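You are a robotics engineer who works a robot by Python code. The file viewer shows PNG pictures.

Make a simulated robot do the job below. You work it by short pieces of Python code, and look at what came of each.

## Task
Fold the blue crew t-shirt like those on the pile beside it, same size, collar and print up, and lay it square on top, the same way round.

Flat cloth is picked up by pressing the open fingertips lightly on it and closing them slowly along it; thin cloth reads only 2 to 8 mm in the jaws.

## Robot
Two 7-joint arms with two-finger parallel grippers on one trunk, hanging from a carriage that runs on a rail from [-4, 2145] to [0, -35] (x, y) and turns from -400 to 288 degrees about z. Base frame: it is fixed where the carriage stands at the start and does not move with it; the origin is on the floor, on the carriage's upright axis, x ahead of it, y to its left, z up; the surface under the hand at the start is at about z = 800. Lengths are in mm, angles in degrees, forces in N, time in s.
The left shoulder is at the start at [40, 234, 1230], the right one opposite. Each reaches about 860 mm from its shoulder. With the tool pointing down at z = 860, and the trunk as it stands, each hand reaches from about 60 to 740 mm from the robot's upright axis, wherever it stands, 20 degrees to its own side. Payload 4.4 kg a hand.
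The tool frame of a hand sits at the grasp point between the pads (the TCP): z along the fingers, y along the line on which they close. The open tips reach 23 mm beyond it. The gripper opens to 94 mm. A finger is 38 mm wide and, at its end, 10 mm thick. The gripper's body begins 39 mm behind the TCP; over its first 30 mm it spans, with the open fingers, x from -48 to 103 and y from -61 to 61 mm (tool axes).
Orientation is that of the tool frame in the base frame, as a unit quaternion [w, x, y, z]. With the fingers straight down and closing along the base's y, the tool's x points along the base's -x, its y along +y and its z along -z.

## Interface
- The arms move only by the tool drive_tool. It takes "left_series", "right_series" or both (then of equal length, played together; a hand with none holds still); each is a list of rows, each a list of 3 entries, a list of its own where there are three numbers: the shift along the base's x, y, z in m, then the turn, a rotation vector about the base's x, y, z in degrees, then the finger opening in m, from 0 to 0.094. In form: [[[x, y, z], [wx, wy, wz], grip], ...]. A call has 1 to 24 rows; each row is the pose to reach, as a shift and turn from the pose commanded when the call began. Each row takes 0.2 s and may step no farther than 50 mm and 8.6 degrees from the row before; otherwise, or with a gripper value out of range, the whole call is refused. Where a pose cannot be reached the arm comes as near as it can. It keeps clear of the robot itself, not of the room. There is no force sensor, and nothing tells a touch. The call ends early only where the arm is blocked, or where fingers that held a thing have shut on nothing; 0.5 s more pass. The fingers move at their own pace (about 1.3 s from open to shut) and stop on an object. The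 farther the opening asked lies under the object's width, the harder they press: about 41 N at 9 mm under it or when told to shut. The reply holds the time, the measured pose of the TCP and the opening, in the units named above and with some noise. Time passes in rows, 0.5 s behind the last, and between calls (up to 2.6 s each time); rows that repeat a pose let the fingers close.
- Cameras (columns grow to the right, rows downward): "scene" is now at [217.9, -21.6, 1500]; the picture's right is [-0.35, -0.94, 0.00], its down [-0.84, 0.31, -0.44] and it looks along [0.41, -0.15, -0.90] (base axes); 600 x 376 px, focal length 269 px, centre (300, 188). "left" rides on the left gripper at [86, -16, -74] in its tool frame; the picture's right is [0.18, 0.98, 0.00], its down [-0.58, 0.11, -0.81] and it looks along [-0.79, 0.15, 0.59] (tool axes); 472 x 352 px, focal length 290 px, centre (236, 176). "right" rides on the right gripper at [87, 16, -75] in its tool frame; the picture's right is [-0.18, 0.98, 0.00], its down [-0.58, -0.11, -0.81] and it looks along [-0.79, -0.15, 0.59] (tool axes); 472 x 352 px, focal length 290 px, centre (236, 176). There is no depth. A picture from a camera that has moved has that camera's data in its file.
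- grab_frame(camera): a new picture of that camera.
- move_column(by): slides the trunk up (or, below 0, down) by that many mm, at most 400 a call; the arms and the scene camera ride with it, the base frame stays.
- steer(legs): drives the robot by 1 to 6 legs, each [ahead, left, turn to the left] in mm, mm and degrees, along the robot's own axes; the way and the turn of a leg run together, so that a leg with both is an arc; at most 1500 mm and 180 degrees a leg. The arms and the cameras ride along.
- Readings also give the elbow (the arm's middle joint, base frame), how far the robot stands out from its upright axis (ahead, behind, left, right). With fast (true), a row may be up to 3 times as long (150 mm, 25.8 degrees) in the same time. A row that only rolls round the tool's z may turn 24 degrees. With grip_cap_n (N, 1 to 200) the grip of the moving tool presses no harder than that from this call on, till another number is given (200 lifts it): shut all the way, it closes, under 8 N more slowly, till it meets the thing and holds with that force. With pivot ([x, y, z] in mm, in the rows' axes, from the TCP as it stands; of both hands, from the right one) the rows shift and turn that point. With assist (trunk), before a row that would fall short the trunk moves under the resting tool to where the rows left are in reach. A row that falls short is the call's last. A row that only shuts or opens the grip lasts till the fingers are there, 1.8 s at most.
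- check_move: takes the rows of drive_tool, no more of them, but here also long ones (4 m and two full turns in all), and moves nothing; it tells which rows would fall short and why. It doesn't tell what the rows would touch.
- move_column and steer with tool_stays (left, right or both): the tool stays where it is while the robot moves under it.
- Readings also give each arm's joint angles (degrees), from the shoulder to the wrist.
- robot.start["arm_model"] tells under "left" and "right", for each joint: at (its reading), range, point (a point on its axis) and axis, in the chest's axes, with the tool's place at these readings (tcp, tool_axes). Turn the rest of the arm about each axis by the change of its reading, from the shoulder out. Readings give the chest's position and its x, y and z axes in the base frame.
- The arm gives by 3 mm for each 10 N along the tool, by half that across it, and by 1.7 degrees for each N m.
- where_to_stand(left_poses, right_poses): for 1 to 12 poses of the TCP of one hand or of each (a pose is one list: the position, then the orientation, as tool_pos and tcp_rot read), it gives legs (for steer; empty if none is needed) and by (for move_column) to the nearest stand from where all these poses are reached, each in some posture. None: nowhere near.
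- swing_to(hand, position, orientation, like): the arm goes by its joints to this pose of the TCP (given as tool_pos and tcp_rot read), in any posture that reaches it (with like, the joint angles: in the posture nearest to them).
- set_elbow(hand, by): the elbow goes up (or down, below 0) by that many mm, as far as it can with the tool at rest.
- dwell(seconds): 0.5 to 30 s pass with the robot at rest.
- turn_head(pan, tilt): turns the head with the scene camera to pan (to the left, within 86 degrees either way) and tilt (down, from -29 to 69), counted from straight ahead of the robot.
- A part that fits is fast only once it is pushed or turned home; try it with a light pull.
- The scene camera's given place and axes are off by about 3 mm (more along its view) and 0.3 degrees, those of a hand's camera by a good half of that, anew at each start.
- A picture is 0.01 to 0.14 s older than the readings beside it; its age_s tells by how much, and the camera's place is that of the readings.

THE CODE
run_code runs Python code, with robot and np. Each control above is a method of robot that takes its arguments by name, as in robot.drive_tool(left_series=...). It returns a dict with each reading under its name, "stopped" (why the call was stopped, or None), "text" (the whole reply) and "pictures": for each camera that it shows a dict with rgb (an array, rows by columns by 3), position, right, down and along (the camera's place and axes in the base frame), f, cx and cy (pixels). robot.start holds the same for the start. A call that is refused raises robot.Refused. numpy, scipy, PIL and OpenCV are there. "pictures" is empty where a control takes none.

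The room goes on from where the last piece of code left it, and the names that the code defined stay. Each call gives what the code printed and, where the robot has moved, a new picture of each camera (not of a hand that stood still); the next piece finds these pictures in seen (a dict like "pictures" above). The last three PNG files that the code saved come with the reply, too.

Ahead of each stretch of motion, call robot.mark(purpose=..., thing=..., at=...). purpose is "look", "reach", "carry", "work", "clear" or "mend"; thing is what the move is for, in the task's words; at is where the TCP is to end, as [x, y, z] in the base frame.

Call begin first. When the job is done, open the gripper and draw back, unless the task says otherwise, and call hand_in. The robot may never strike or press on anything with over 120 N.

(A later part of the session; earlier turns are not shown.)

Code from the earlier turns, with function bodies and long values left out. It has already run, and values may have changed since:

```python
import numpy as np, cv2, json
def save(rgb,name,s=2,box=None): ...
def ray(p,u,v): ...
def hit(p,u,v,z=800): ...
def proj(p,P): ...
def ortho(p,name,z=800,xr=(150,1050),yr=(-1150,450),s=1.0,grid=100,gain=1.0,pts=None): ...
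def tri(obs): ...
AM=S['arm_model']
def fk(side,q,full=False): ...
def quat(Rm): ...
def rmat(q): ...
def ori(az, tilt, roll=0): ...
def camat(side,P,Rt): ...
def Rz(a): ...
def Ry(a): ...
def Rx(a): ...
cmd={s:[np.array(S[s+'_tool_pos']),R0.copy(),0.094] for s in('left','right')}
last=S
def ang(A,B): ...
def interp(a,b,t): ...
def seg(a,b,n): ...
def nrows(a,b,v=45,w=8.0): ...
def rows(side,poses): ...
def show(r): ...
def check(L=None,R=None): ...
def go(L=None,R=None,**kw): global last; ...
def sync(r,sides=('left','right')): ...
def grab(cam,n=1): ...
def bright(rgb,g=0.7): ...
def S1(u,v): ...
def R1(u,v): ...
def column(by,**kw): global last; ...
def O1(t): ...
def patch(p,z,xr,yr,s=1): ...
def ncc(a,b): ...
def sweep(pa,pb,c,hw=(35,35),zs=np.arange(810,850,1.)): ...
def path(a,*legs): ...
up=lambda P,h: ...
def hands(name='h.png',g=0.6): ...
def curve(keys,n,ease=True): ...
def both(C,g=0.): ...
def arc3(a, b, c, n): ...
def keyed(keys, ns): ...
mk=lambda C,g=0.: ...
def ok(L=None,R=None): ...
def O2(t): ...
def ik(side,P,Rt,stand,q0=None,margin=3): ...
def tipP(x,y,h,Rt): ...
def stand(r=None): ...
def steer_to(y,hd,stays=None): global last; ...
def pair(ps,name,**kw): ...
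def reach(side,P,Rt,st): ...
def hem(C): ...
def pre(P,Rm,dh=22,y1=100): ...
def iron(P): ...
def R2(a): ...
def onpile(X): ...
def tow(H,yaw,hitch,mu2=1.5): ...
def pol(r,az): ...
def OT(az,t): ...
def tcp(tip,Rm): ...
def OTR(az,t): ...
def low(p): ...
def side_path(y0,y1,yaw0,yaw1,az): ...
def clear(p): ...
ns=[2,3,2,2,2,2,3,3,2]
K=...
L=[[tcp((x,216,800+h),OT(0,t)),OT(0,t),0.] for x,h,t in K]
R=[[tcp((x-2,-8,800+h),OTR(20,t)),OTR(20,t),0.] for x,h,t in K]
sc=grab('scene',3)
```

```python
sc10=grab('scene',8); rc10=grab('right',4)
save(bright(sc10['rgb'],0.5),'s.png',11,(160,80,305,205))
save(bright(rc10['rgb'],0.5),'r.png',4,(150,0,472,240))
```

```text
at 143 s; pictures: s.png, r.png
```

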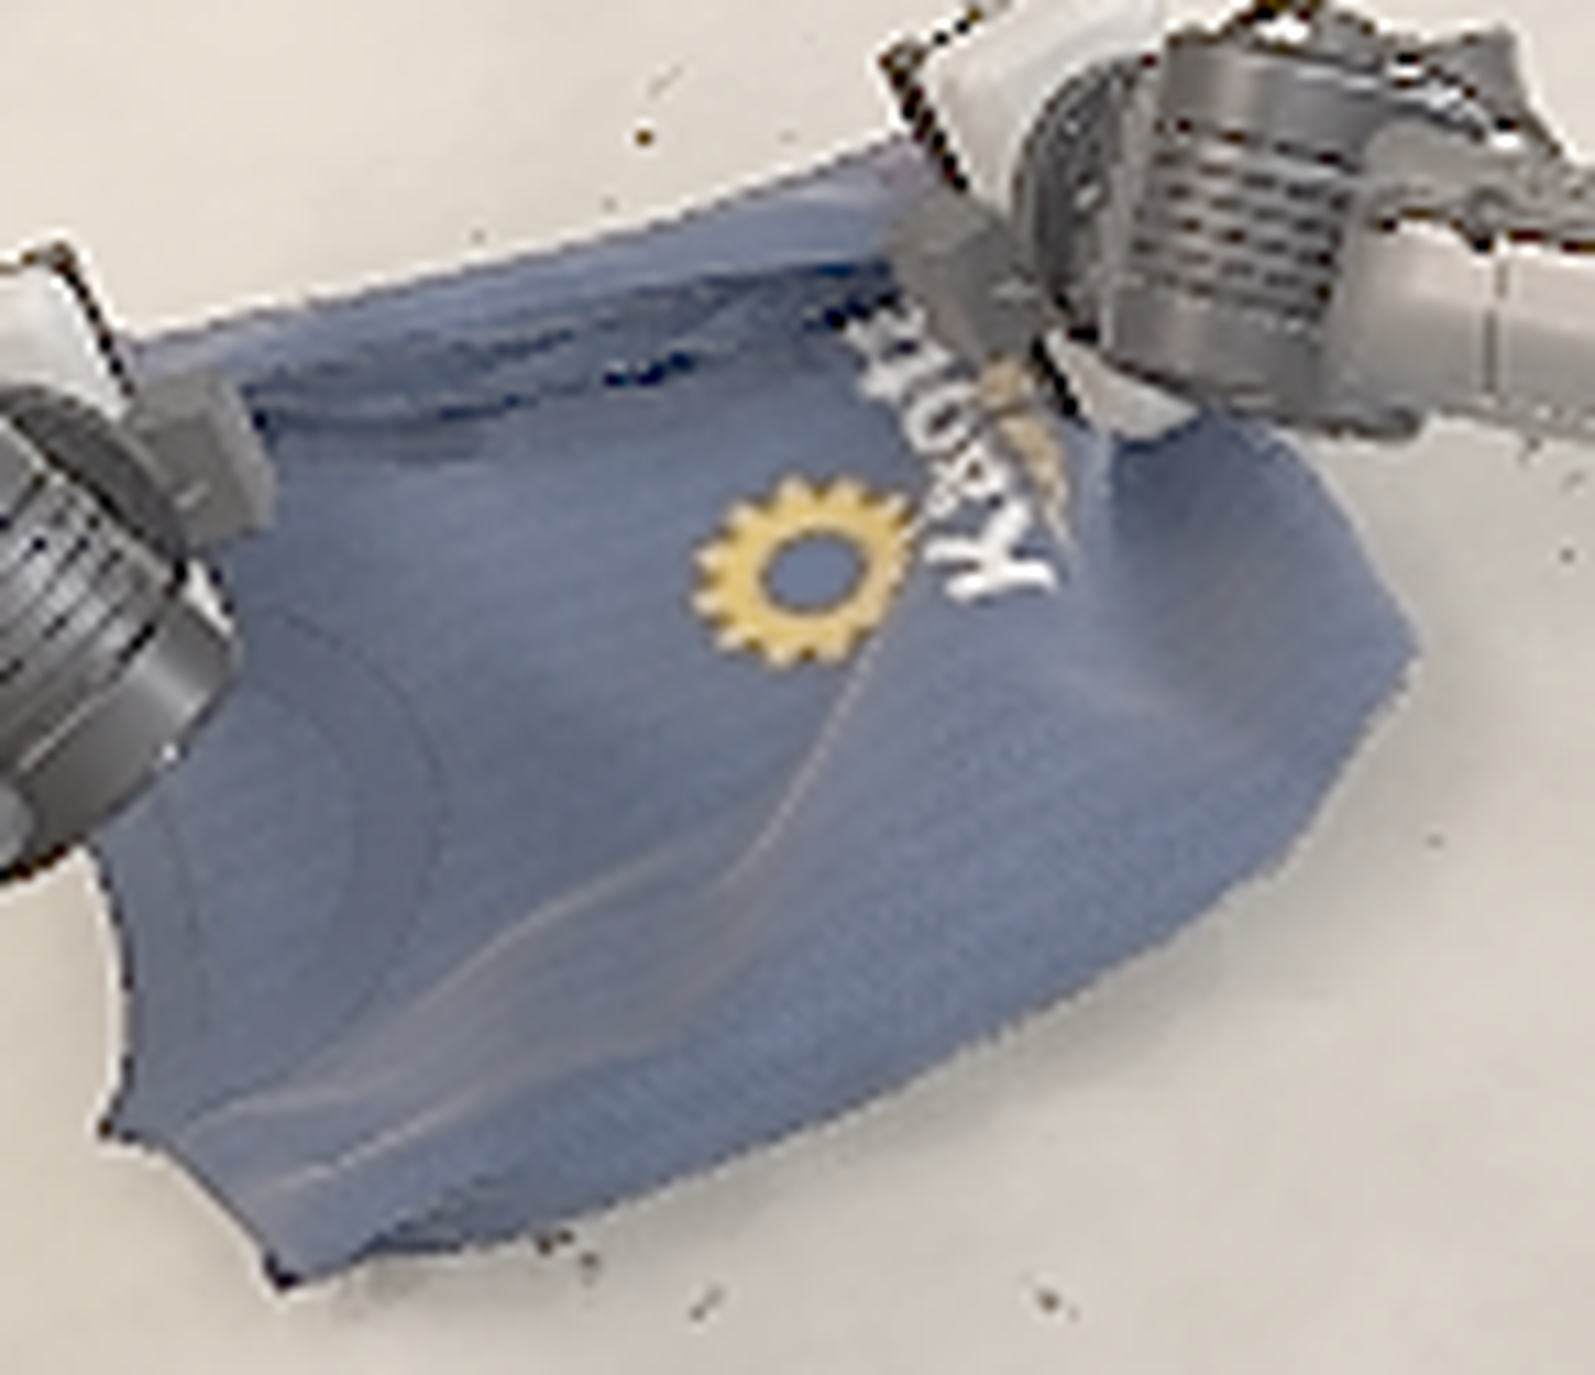

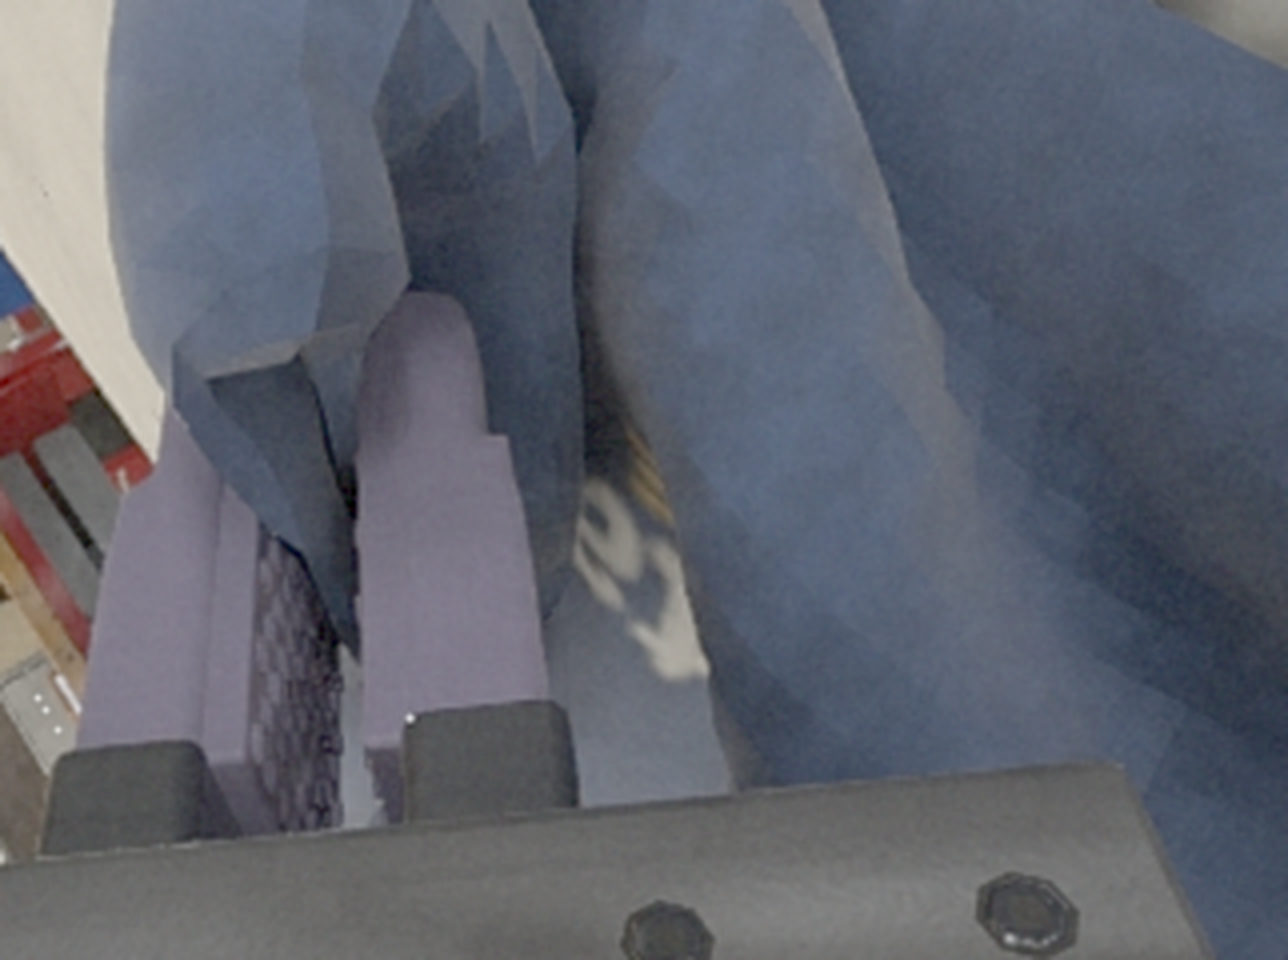

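```python
def flip(K):
    return [[tcp((x,216,800+h),OT(0,t)),OT(0,t),0.] for x,h,t in K],[[tcp((x-2,-9,800+h),OTR(20,t)),OTR(20,t),0.] for x,h,t in K]
K=keyed([(815,52,58),(775,110,52),(700,205,42),(620,280,33),(540,318,28),(500,322,26)],[2,3,3,3,2])
L,R=flip(K); ok(L,R)
robot.mark(purpose='mend',thing='blue crew t-shirt',at=list(R[-1][0]))
go(L,R); a,b=hands()
sc=grab('scene',3); save(bright(sc['rgb'],0.6),'s.png',3)
```

```text
every row is in reach
left [489.5, 216.1, 1142.3] err [-0.4  0.1 -0.4] rot err 0.3 grip 6.6 q [92.5, 39.0, -70.6, 119.5, 75.8, -102.2, -14.5] elb [348.0, 518.0, 1185.0]
right [487.9, -12.4, 1142.3] err [-0.6  0.  -0.4] rot err 0.2 grip 6.9 q [109.8, 35.4, -91.8, 117.1, 85.5, -79.1, -26.4] elb [344.0, -354.0, 1270.0]
t 146.2 stopped None base [-0.6, 76.4, -0.0] chest [-0.5, 71.5, 1161.2]
at 147 s; pictures: scene, right, left, h.png, s.png
```

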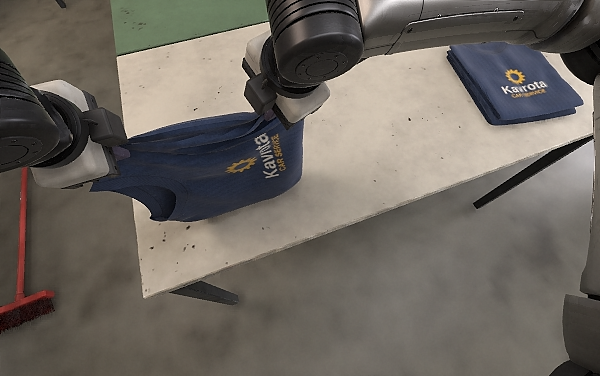

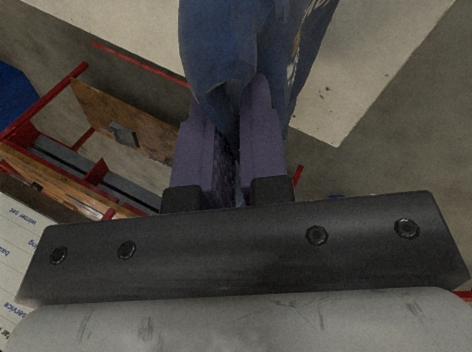

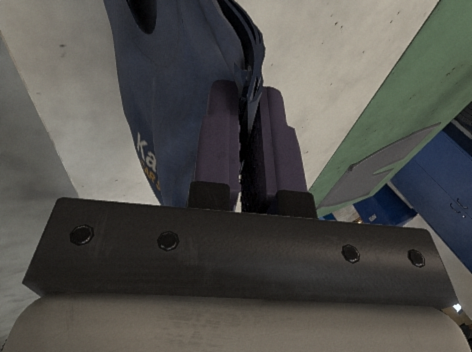

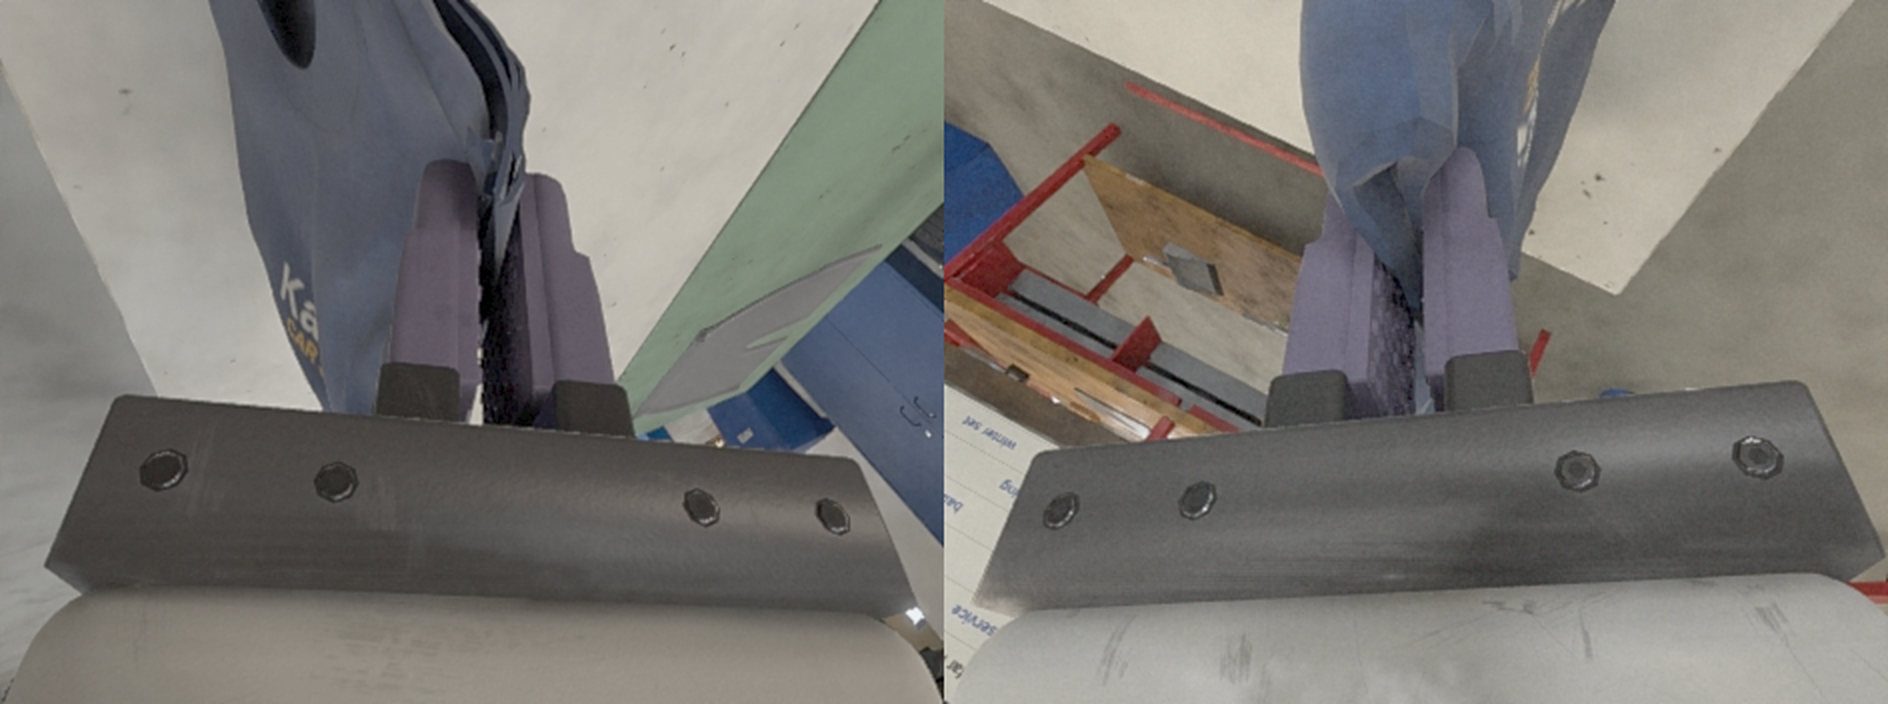

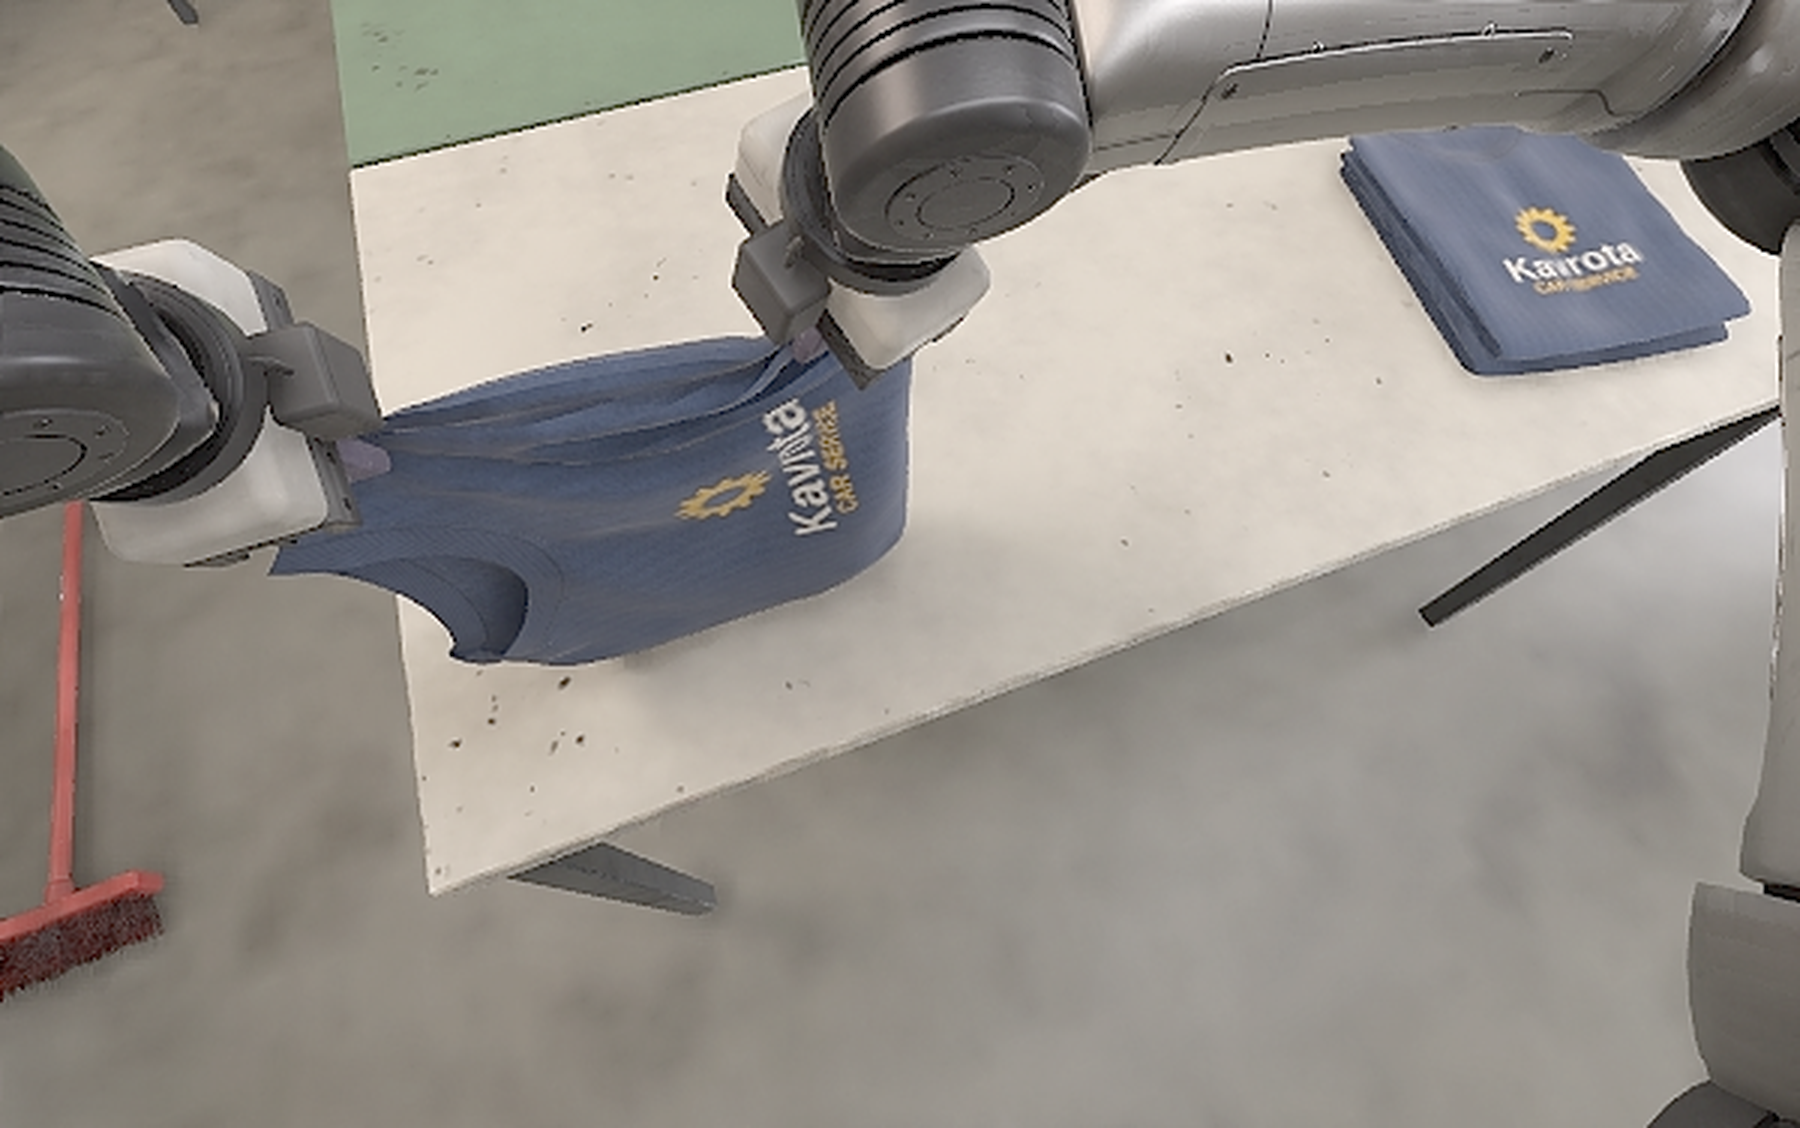

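```python
import inspect
print({k:(np.round(v[0],1),v[2]) for k,v in cmd.items()})
p=robot.grab_frame(camera='scene')
print(p.keys())
```

```text
{'left': (array([ 489.9,  216. , 1142.7]), 0.0), 'right': (array([ 488.5,  -12.4, 1142.7]), 0.0)}
dict_keys(['stopped', 'text', 'taken', 'pictures'])
at 148 s; pictures: none, as the robot has not moved
```

```python
p=grab('scene',3); save(bright(p['rgb'],0.8),'s.png',2.5)
a,b=hands('h.png')
print(stand()); print(last['text'])
```

```text
(-0.5, 71.5, np.float64(-0.017188733338262707), 1161.2)
time: 146.2
left_tool_pos: [489.5, 216.1, 1142.3]
left_tcp_rot: [0.159, 0.69, 0.687, 0.161]
left_grip_width: 6.6
left_joint angles: [92.5, 39.0, -70.6, 119.5, 75.8, -102.2, -14.5]
left_elbow: [348.0, 518.0, 1185.0]
right_tool_pos: [487.9, -12.4, 1142.3]
right_tcp_rot: [-0.186, 0.798, -0.559, 0.13]
right_grip_width: 6.9
right_joint angles: [109.8, 35.4, -91.8, 117.1, 85.5, -79.1, -26.4]
right_elbow: [344.0, -354.0, 1270.0]
left joints allow a turn about the tool's z of: [160.0, -190.0]
right joints allow a turn about the tool's z of: [200.0, -140.0]
trunk travel left (down, up): [-299.0, 471.0]
robot x, y, heading: [-0.6, 76.4, -0.0]
stands out: [520.0, 90.0, 520.0, 490.0]
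chest position: [-0.5, 71.5, 1161.2]
chest axes: [[1.0, -0.0003, -0.0001], [0.0003, 1.0, 0.0001], [0.0001, -0.0001, 1.0]]
head pan, tilt: [-20.5, 64.1]
at 148 s; pictures: s.png, h.png
```

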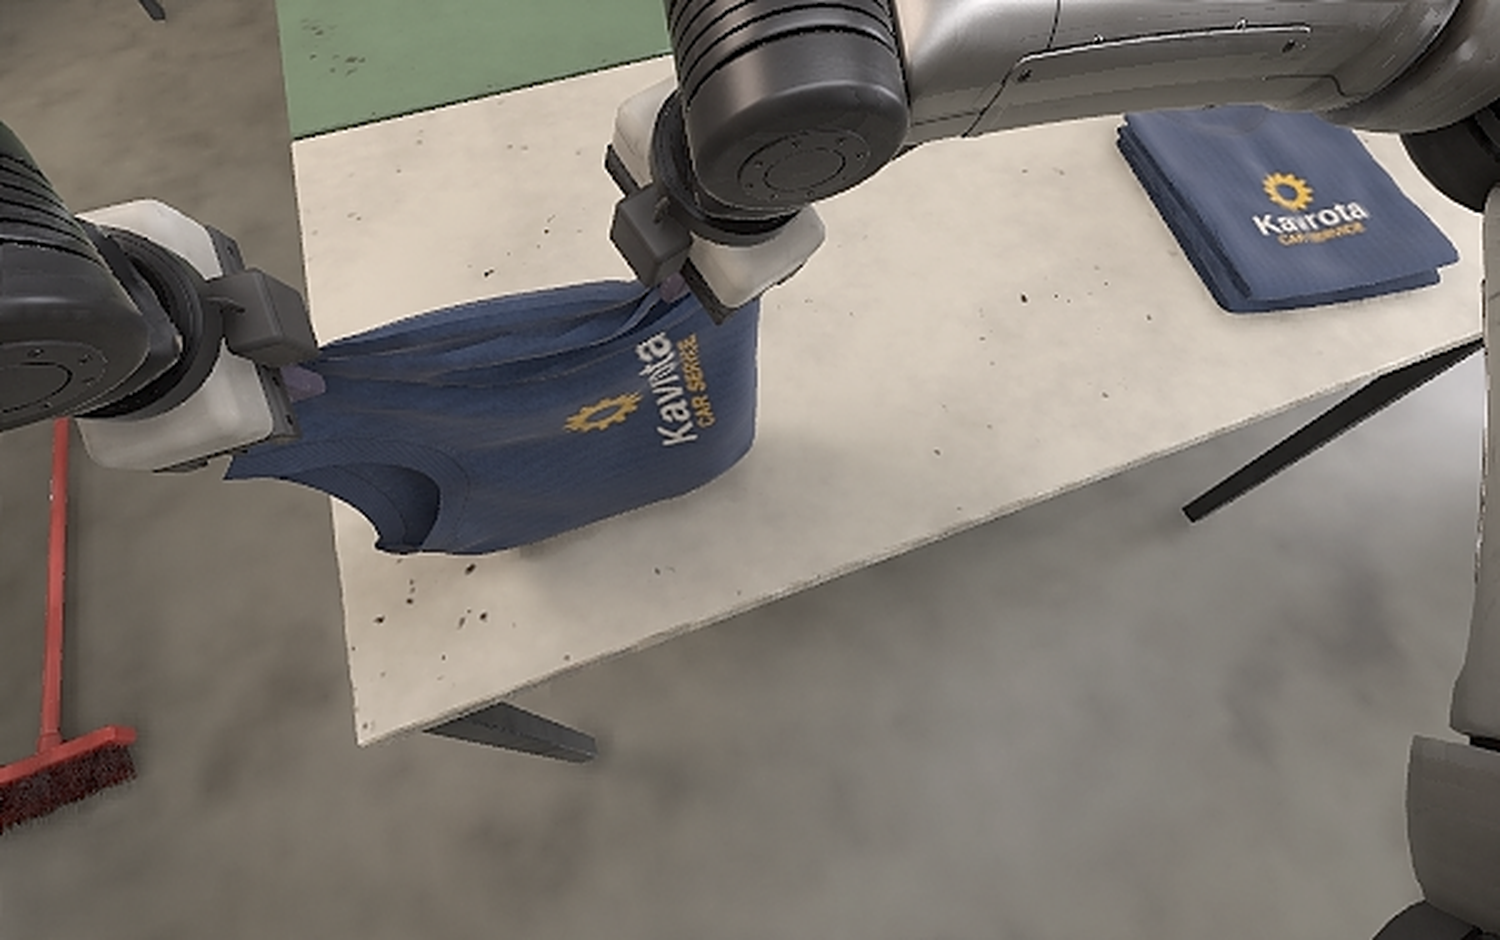

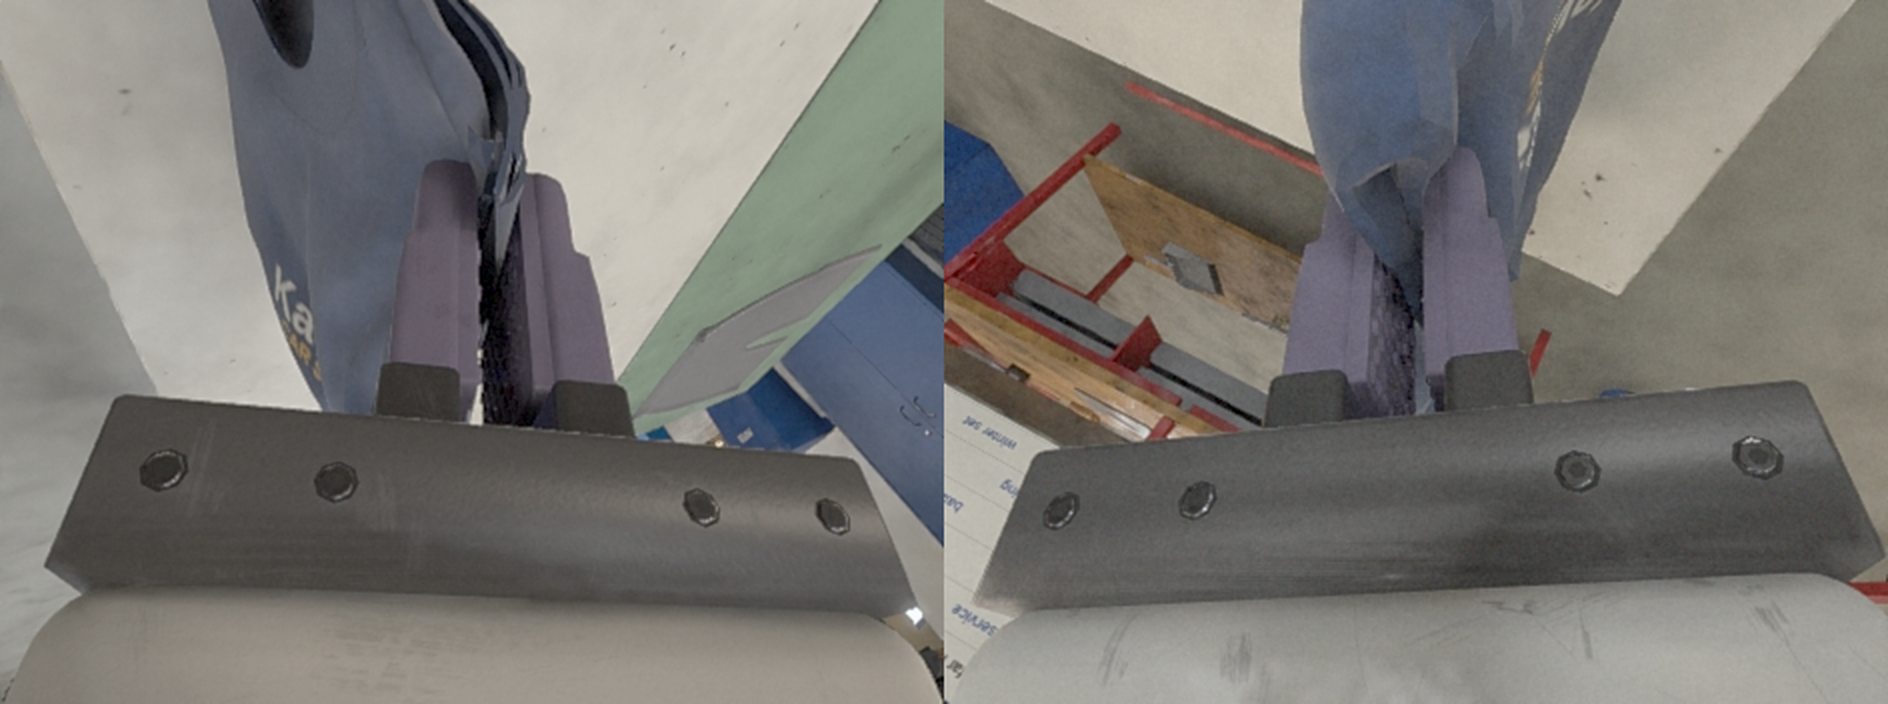

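```python
for nm,uv in [('NL',(735,468)),('mid',(620,515)),('FL',(470,553)),('collar tip',(385,548))]:
    for z in(855,875):
        print(nm,z,np.round(hit(p,uv[0]/2.5,uv[1]/2.5,z),0))
K1=keyed([(500,322,26),(400,300,16),(325,255,8),(318,215,8)],[4,4,3])
K2=keyed([(318,215,8),(400,205,16),(520,190,26),(660,140,38),(770,70,50),(815,52,55)],[4,5,5,5,3])
L,R=flip(np.vstack([K1,K2])[1::2])
check(L,R)
qL=None;qR=None
L,R=flip(np.vstack([K1,K2]))
for l,r,k in zip(L,R,np.vstack([K1,K2])):
    eL,qL=ik('left',l[0],l[1],(71.5,0,1161),qL); eR,qR=ik('right',r[0],r[1],(71.5,0,1161),qR)
    print(np.round(k),round(eL,1),np.round(qL),round(eR,1),np.round(qR))
print(AM['left']['range'])
```

```text
NL 855 [487. -36. 855.]
NL 875 [477. -33. 875.]
mid 855 [478.  80. 855.]
mid 875 [469.  79. 875.]
FL 855 [490. 217. 855.]
FL 875 [481. 211. 875.]
collar tip 855 [522. 288. 855.]
collar tip 875 [511. 280. 875.]
left hand would fall short: row 5 (row 5: joint 4 at its end (1 is at the shoulder); short by 14.0 mm and 0.0 degrees; another posture of the arm reaches the last pose; with assist the robot looks for a place from which the rows are in reach)
[473. 318.  23.] 0.0 [  93.   40.  -70.  123.   80. -104.  -11.] 0.0 [111.  36. -91. 120.  89. -81. -24.]
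[447. 313.  21.] 0.0 [  92.   40.  -69.  126.   84. -105.   -7.] 0.0 [111.  36. -91. 124.  91. -82. -21.]
[422. 307.  18.] 0.0 [  92.   40.  -69.  130.   87. -106.   -4.] 0.0 [111.  36. -91. 127.  93. -83. -18.]
[400. 300.  16.] 0.0 [  92.   41.  -69.  132.   90. -106.   -0.] 0.0 [112.  35. -91. 129.  95. -83. -15.]
[377. 291.  14.] 0.0 [  91.   41.  -68.  135.   93. -106.    3.] 0.0 [111.  35. -91. 132.  97. -84. -12.]
[354. 280.  11.] 0.0 [  90.   41.  -69.  139.   96. -105.    7.] 0.0 [111.  34. -91. 135.  99. -83.  -9.]
[335. 268.   9.] 0.8 [  89.   41.  -69.  141.   97. -105.    9.] 0.0 [110.  33. -92. 137. 100. -83.  -6.]
[325. 255.   8.] 8.2 [  86.   40.  -68.  141.   97. -107.   10.] 0.0 [109.  33. -93. 139.  99. -82.  -4.]
[321. 242.   8.] 12.9 [  82.   39.  -66.  141.   96. -108.   11.] 0.0 [108.  32. -94. 140.  96. -82.  -2.]
[319. 229.   8.] 16.6 [  79.   39.  -66.  141.   94. -110.   10.] 0.3 [107.  32. -96. 141.  94. -81.  -1.]
[318. 215.   8.] 18.9 [  76.   38.  -66.  141.   91. -110.   10.] 2.4 [ 108.   31. -100.  141.   92.  -78.   -1.]
[337. 213.  10.] 10.3 [  76.   40.  -67.  141.   86. -109.    7.] 0.0 [ 108.   32. -101.  140.   89.  -77.   -3.]
[357. 210.  12.] 1.2 [  76.   41.  -68.  141.   81. -108.    5.] 0.0 [ 107.   33. -102.  138.   86.  -77.   -5.]
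[378. 208.  14.] 0.0 [  75.   41.  -68.  139.   77. -107.    2.] 0.0 [ 107.   34. -102.  135.   84.  -76.   -7.]
[400. 205.  16.] 0.0 [  75.   41.  -69.  136.   74. -106.   -2.] 0.0 [ 106.   34. -103.  133.   81.  -75.  -10.]
[422. 202.  18.] 0.0 [  75.   41.  -70.  133.   70. -104.   -5.] 0.0 [ 106.   34. -104.  130.   79.  -74.  -12.]
[446. 200.  20.] 0.0 [  75.   41.  -71.  130.   67. -103.   -8.] 0.0 [ 105.   35. -104.  127.   77.  -72.  -14.]
[470. 197.  22.] 0.0 [  75.   41.  -71.  127.   64. -101.  -11.] 0.0 [ 104.   35. -105.  124.   75.  -71.  -17.]
[495. 194.  24.] 0.0 [ 75.  40. -72. 123.  61. -98. -14.] 0.0 [ 103.   34. -105.  121.   73.  -69.  -19.]
[520. 190.  26.] 0.0 [ 75.  39. -73. 119.  58. -96. -16.] 0.0 [ 102.   34. -105.  117.   71.  -67.  -21.]
[547. 184.  28.] 0.0 [ 75.  39. -74. 115.  55. -93. -19.] 0.0 [ 101.   33. -106.  113.   68.  -64.  -23.]
[576. 175.  31.] 0.0 [ 74.  37. -74. 111.  52. -89. -21.] 0.0 [  99.   32. -106.  108.   66.  -61.  -25.]
[605. 164.  33.] 0.0 [ 74.  36. -75. 106.  48. -85. -24.] 0.0 [  97.   31. -107.  103.   63.  -58.  -27.]
[634. 152.  36.] 0.0 [ 73.  34. -76. 100.  45. -80. -26.] 0.0 [  95.   30. -107.   98.   61.  -54.  -29.]
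[660. 140.  38.] 0.0 [ 72.  33. -77.  95.  42. -76. -27.] 0.0 [  93.   29. -107.   93.   59.  -50.  -30.]
[684. 127.  40.] 0.0 [ 72.  31. -77.  90.  39. -71. -28.] 0.0 [  91.   27. -107.   88.   56.  -46.  -31.]
[708. 111.  43.] 0.0 [ 70.  29. -78.  85.  36. -67. -29.] 0.0 [  89.   25. -107.   82.   54.  -42.  -32.]
[730.  95.  46.] 0.0 [ 69.  27. -79.  79.  33. -61. -29.] 0.0 [  86.   23. -107.   76.   51.  -38.  -32.]
[751.  81.  48.] 0.0 [ 69.  24. -79.  73.  30. -57. -29.] 0.0 [  84.   21. -107.   70.   50.  -34.  -33.]
[770.  70.  50.] 0.0 [ 68.  22. -79.  67.  28. -52. -29.] 0.0 [  82.   19. -106.   64.   49.  -30.  -34.]
[787.  62.  52.] 0.0 [ 68.  20. -79.  61.  27. -48. -29.] 0.0 [  81.   16. -106.   58.   49.  -26.  -36.]
[802.  56.  54.] 0.0 [ 68.  17. -79.  55.  25. -44. -29.] 0.0 [  79.   14. -107.   52.   51.  -22.  -38.]
[815.  52.  55.] 0.0 [ 68.  15. -79.  50.  24. -40. -30.] 0.0 [  78.   11. -108.   45.   54.  -18.  -41.]
[[-66.0, 170.0], [-23.0, 147.0], [-147.0, 147.0], [2.0, 144.0], [-164.0, 164.0], [-115.0, 115.0], [-172.0, 172.0]]
at 148 s; pictures: scene
```

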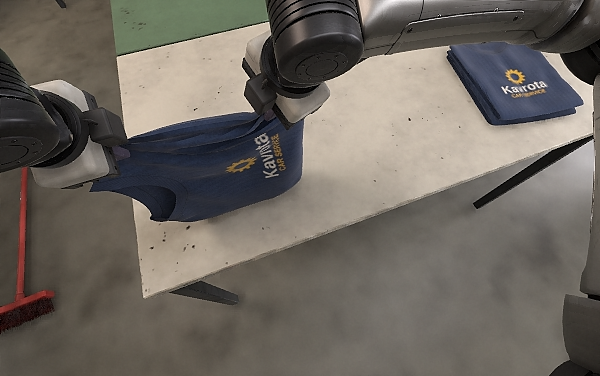

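```python
K1=keyed([(500,322,26),(410,308,13),(345,275,2),(333,218,-1)],[4,4,4])
K2=keyed([(333,218,-1),(410,208,10),(520,192,23),(660,140,36),(770,70,48),(815,52,53)],[4,5,6,5,4])
L1,R1=flip(K1); check(L1,R1)
qL=None;qR=None
L,R=flip(np.vstack([K1,K2]))
for l,r,k in zip(L,R,np.vstack([K1,K2])):
    eL,qL=ik('left',l[0],l[1],(71.5,0,1161),qL); eR,qR=ik('right',r[0],r[1],(71.5,0,1161),qR)
    print(np.round(k),round(eL,1),np.round(qL),round(eR,1),np.round(qR))
```

```text
every row is in reach
[475. 320.  23.] 0.0 [  93.   39.  -70.  122.   81. -104.  -11.] 0.0 [111.  35. -91. 119.  89. -81. -25.]
[452. 317.  19.] 0.0 [  93.   40.  -69.  124.   85. -105.   -8.] 0.0 [111.  35. -91. 122.  93. -83. -23.]
[430. 313.  16.] 0.0 [  93.   40.  -69.  126.   89. -106.   -6.] 0.0 [112.  35. -91. 124.  96. -84. -21.]
[410. 308.  13.] 0.0 [  92.   40.  -68.  128.   93. -107.   -3.] 0.0 [112.  34. -91. 125.  99. -85. -19.]
[390. 302.  10.] 0.0 [  92.   40.  -68.  130.   96. -107.   -0.] 0.0 [112.  34. -91. 127. 102. -86. -17.]
[371. 294.   7.] 0.0 [  91.   41.  -68.  132.  100. -106.    2.] 0.0 [111.  33. -91. 129. 105. -86. -15.]
[354. 285.   4.] 0.0 [  90.   41.  -68.  134.  102. -106.    4.] 0.0 [111.  33. -91. 130. 106. -86. -13.]
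[345. 275.   2.] 0.0 [  89.   41.  -69.  135.  103. -105.    6.] 0.0 [110.  32. -92. 131. 107. -85. -12.]
[340. 263.   1.] 0.0 [  88.   41.  -69.  136.  102. -104.    6.] 0.0 [109.  32. -93. 132. 106. -85. -11.]
[336. 250.  -0.] 0.0 [  86.   42.  -70.  137.  101. -104.    6.] 0.0 [108.  32. -94. 133. 105. -84. -10.]
[334. 235.  -1.] 0.0 [  84.   42.  -72.  138.   99. -103.    6.] 0.0 [106.  32. -95. 133. 103. -83. -10.]
[333. 218.  -1.] 0.0 [  83.   42.  -73.  138.   96. -102.    6.] 0.0 [105.  31. -97. 134. 101. -82.  -9.]
[351. 216.   2.] 0.0 [  83.   42.  -74.  136.   93. -102.    4.] 0.0 [104.  32. -97. 133.  98. -82. -11.]
[370. 213.   5.] 0.0 [  82.   42.  -74.  135.   89. -102.    1.] 0.0 [104.  33. -98. 131.  94. -81. -12.]
[390. 211.   7.] 0.0 [  82.   42.  -75.  133.   85. -101.   -1.] 0.0 [104.  33. -98. 129.  91. -80. -14.]
[410. 208.  10.] 0.0 [  82.   42.  -76.  131.   82. -100.   -4.] 0.0 [103.  34. -99. 128.  88. -79. -16.]
[431. 205.  13.] 0.0 [ 82.  42. -76. 129.  78. -99.  -6.] 0.0 [102.  34. -99. 126.  85. -78. -18.]
[453. 203.  15.] 0.0 [ 82.  42. -77. 126.  74. -98.  -8.] 0.0 [ 102.   34. -100.  123.   82.  -77.  -19.]
[475. 200.  18.] 0.0 [ 82.  41. -78. 124.  71. -96. -11.] 0.0 [ 101.   34. -100.  121.   79.  -75.  -21.]
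[497. 196.  21.] 0.0 [ 82.  41. -78. 121.  67. -94. -13.] 0.0 [ 100.   34. -101.  118.   76.  -73.  -23.]
[520. 192.  23.] 0.0 [ 81.  40. -79. 118.  64. -92. -15.] 0.0 [  99.   34. -101.  115.   74.  -71.  -25.]
[543. 186.  25.] 0.0 [ 81.  39. -80. 114.  61. -90. -17.] 0.0 [  98.   33. -102.  112.   71.  -68.  -26.]
[566. 179.  27.] 0.0 [ 80.  38. -81. 111.  58. -87. -19.] 0.0 [  97.   33. -102.  108.   69.  -66.  -28.]
[590. 171.  30.] 0.0 [ 80.  37. -81. 107.  55. -84. -21.] 0.0 [  96.   32. -102.  105.   67.  -63.  -30.]
[614. 161.  32.] 0.0 [ 79.  36. -82. 103.  53. -81. -22.] 0.0 [  94.   31. -103.  100.   64.  -60.  -31.]
[637. 151.  34.] 0.0 [ 78.  35. -83.  99.  50. -77. -24.] 0.0 [  93.   30. -103.   96.   63.  -57.  -33.]
[660. 140.  36.] 0.0 [ 77.  33. -83.  94.  47. -74. -25.] 0.0 [  91.   29. -103.   92.   61.  -54.  -34.]
[684. 127.  38.] 0.0 [ 76.  31. -84.  89.  44. -70. -26.] 0.0 [  89.   27. -103.   87.   58.  -50.  -35.]
[708. 111.  41.] 0.0 [ 75.  29. -84.  84.  41. -65. -27.] 0.0 [  87.   25. -103.   81.   56.  -45.  -36.]
[732.  94.  44.] 0.0 [ 74.  27. -85.  77.  38. -60. -27.] 0.0 [  84.   23. -103.   75.   54.  -41.  -37.]
[753.  80.  46.] 0.0 [ 73.  24. -85.  71.  35. -55. -27.] 0.0 [  82.   21. -103.   68.   53.  -36.  -39.]
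[770.  70.  48.] 0.0 [ 72.  22. -85.  66.  34. -51. -28.] 0.0 [  81.   19. -103.   63.   53.  -32.  -40.]
[784.  63.  50.] 0.0 [ 71.  20. -85.  61.  32. -48. -28.] 0.0 [  80.   17. -103.   58.   53.  -29.  -42.]
[797.  58.  51.] 0.0 [ 71.  18. -85.  56.  31. -44. -28.] 0.0 [  79.   15. -103.   53.   55.  -26.  -45.]
[807.  54.  52.] 0.0 [ 71.  16. -85.  52.  31. -42. -29.] 0.0 [  78.   13. -103.   48.   57.  -23.  -48.]
[815.  52.  53.] 0.0 [ 71.  15. -85.  49.  30. -40. -29.] 0.0 [  77.   11. -103.   44.   60.  -21.  -51.]
at 148 s; pictures: scene
```

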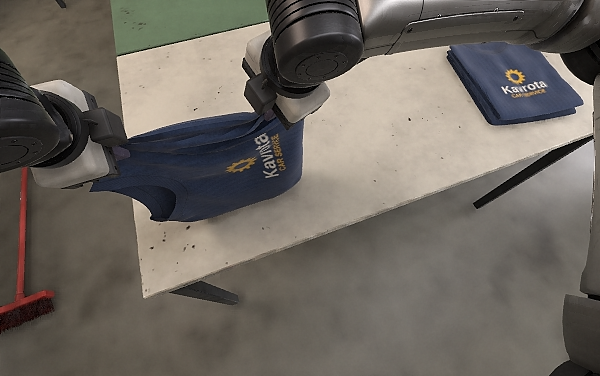

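```python
K1=keyed([(500,322,26),(410,316,13),(345,285,2),(333,218,-1)],[4,4,4])
L1,R1=flip(K1); ok(L1,R1)
robot.mark(purpose='mend',thing='blue crew t-shirt',at=[float(v) for v in R1[-1][0]])
r=go(L1,R1)
p=grab('scene',2); save(bright(p['rgb'],0.8),'s.png',2.5)
```

```text
every row is in reach
left [333.0, 215.9, 1040.7] err [-0.4 -0.1 -0.3] rot err 0.2 grip 6.4 q [88.8, 43.3, -79.8, 138.1, 97.3, -96.9, 5.1] elb [333.0, 540.0, 1160.0]
right [331.2, -8.6, 1041.4] err [-0.2  0.3  0.4] rot err 0.3 grip 6.7 q [104.9, 31.3, -96.9, 133.8, 100.8, -81.9, -8.9] elb [365.0, -331.0, 1244.0]
t 150.9 stopped None base [-0.5, 76.4, -0.0] chest [-0.4, 71.4, 1160.7]
at 151 s; pictures: scene, right, left, s.png
```

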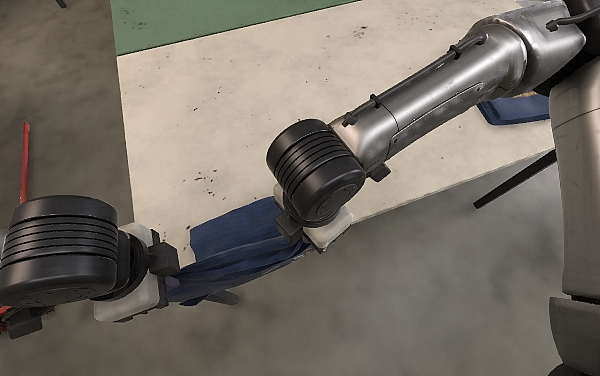

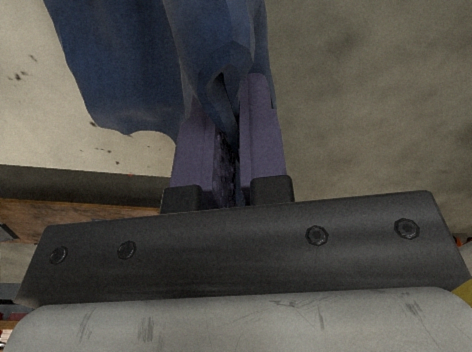

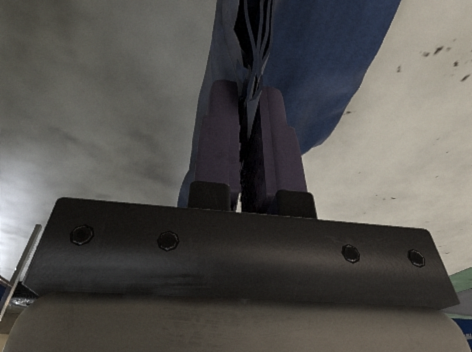

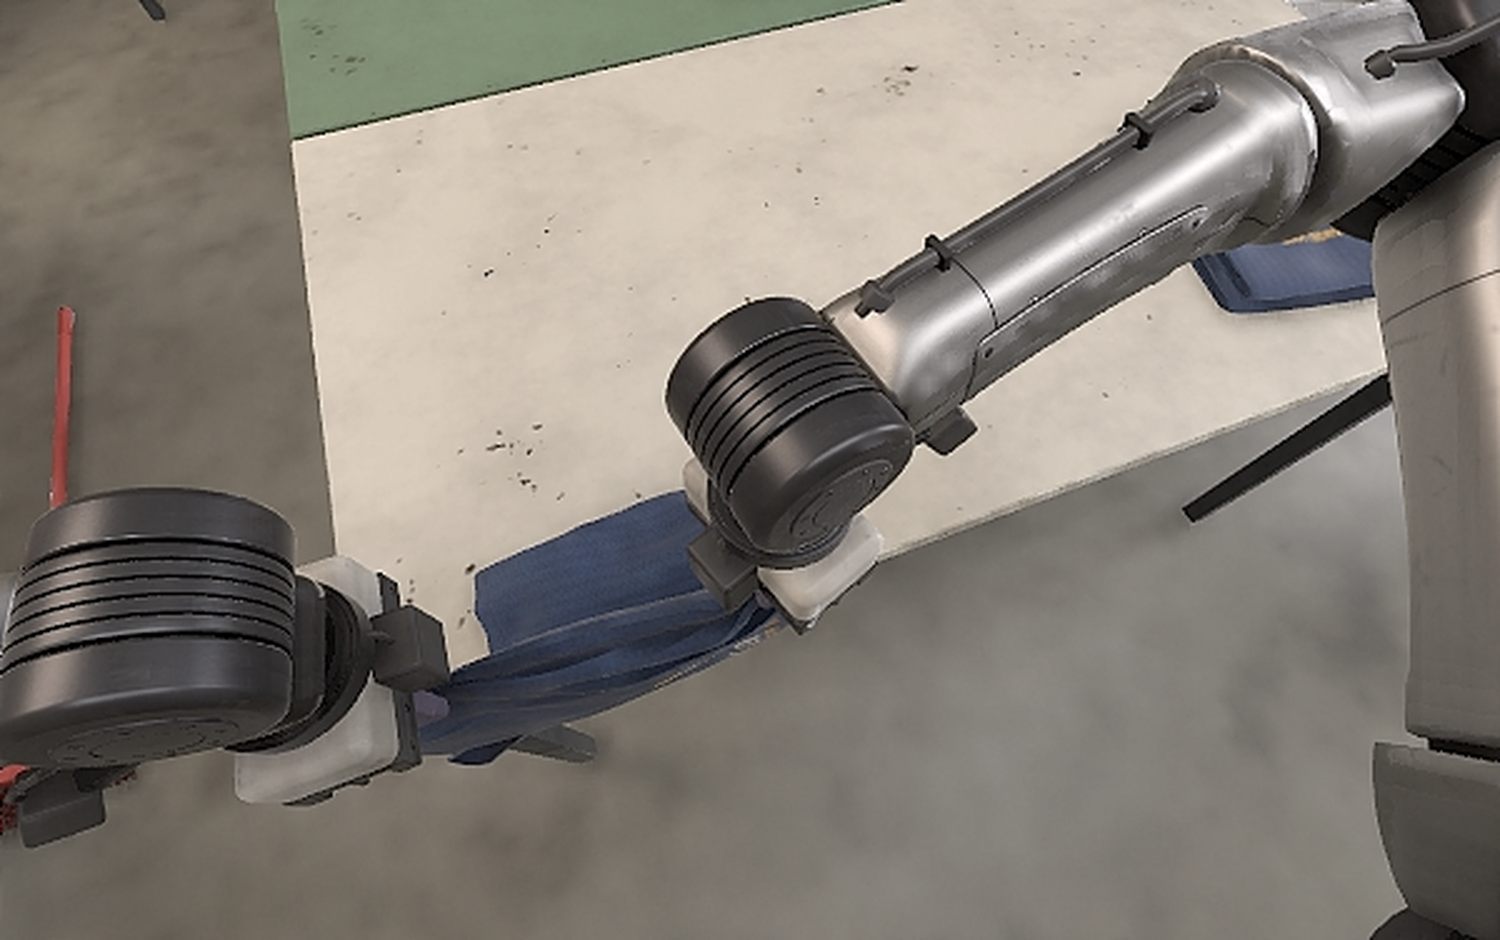

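```python
p=grab('scene',4); save(bright(p['rgb'],0.55),'s.png',7,box=(150,175,350,320))
a,b=hands('h.png',0.5)
for nm,uv in [('far-left',(476,573)),('mid',(580,525)),('far-right',(685,490)),('left near',(490,652)),('near layer corner',(460,763)),('near layer2',(505,752))]:
    print(nm,[np.round(hit(p,uv[0]/2.5,uv[1]/2.5,z),0) for z in(770,810,850)])
```

```text
far-left [array([507., 239., 770.]), array([489., 228., 810.]), array([472., 216., 850.])]
mid [array([520., 127., 770.]), array([502., 123., 810.]), array([484., 118., 850.])]
far-right [array([520.,  11., 770.]), array([502.,  14., 810.]), array([483.,  16., 850.])]
left near [array([423., 241., 770.]), array([410., 230., 810.]), array([398., 218., 850.])]
near layer corner [array([334., 285., 770.]), array([327., 271., 810.]), array([320., 257., 850.])]
near layer2 [array([329., 246., 770.]), array([322., 234., 810.]), array([316., 222., 850.])]
at 151 s; pictures: s.png, h.png
```

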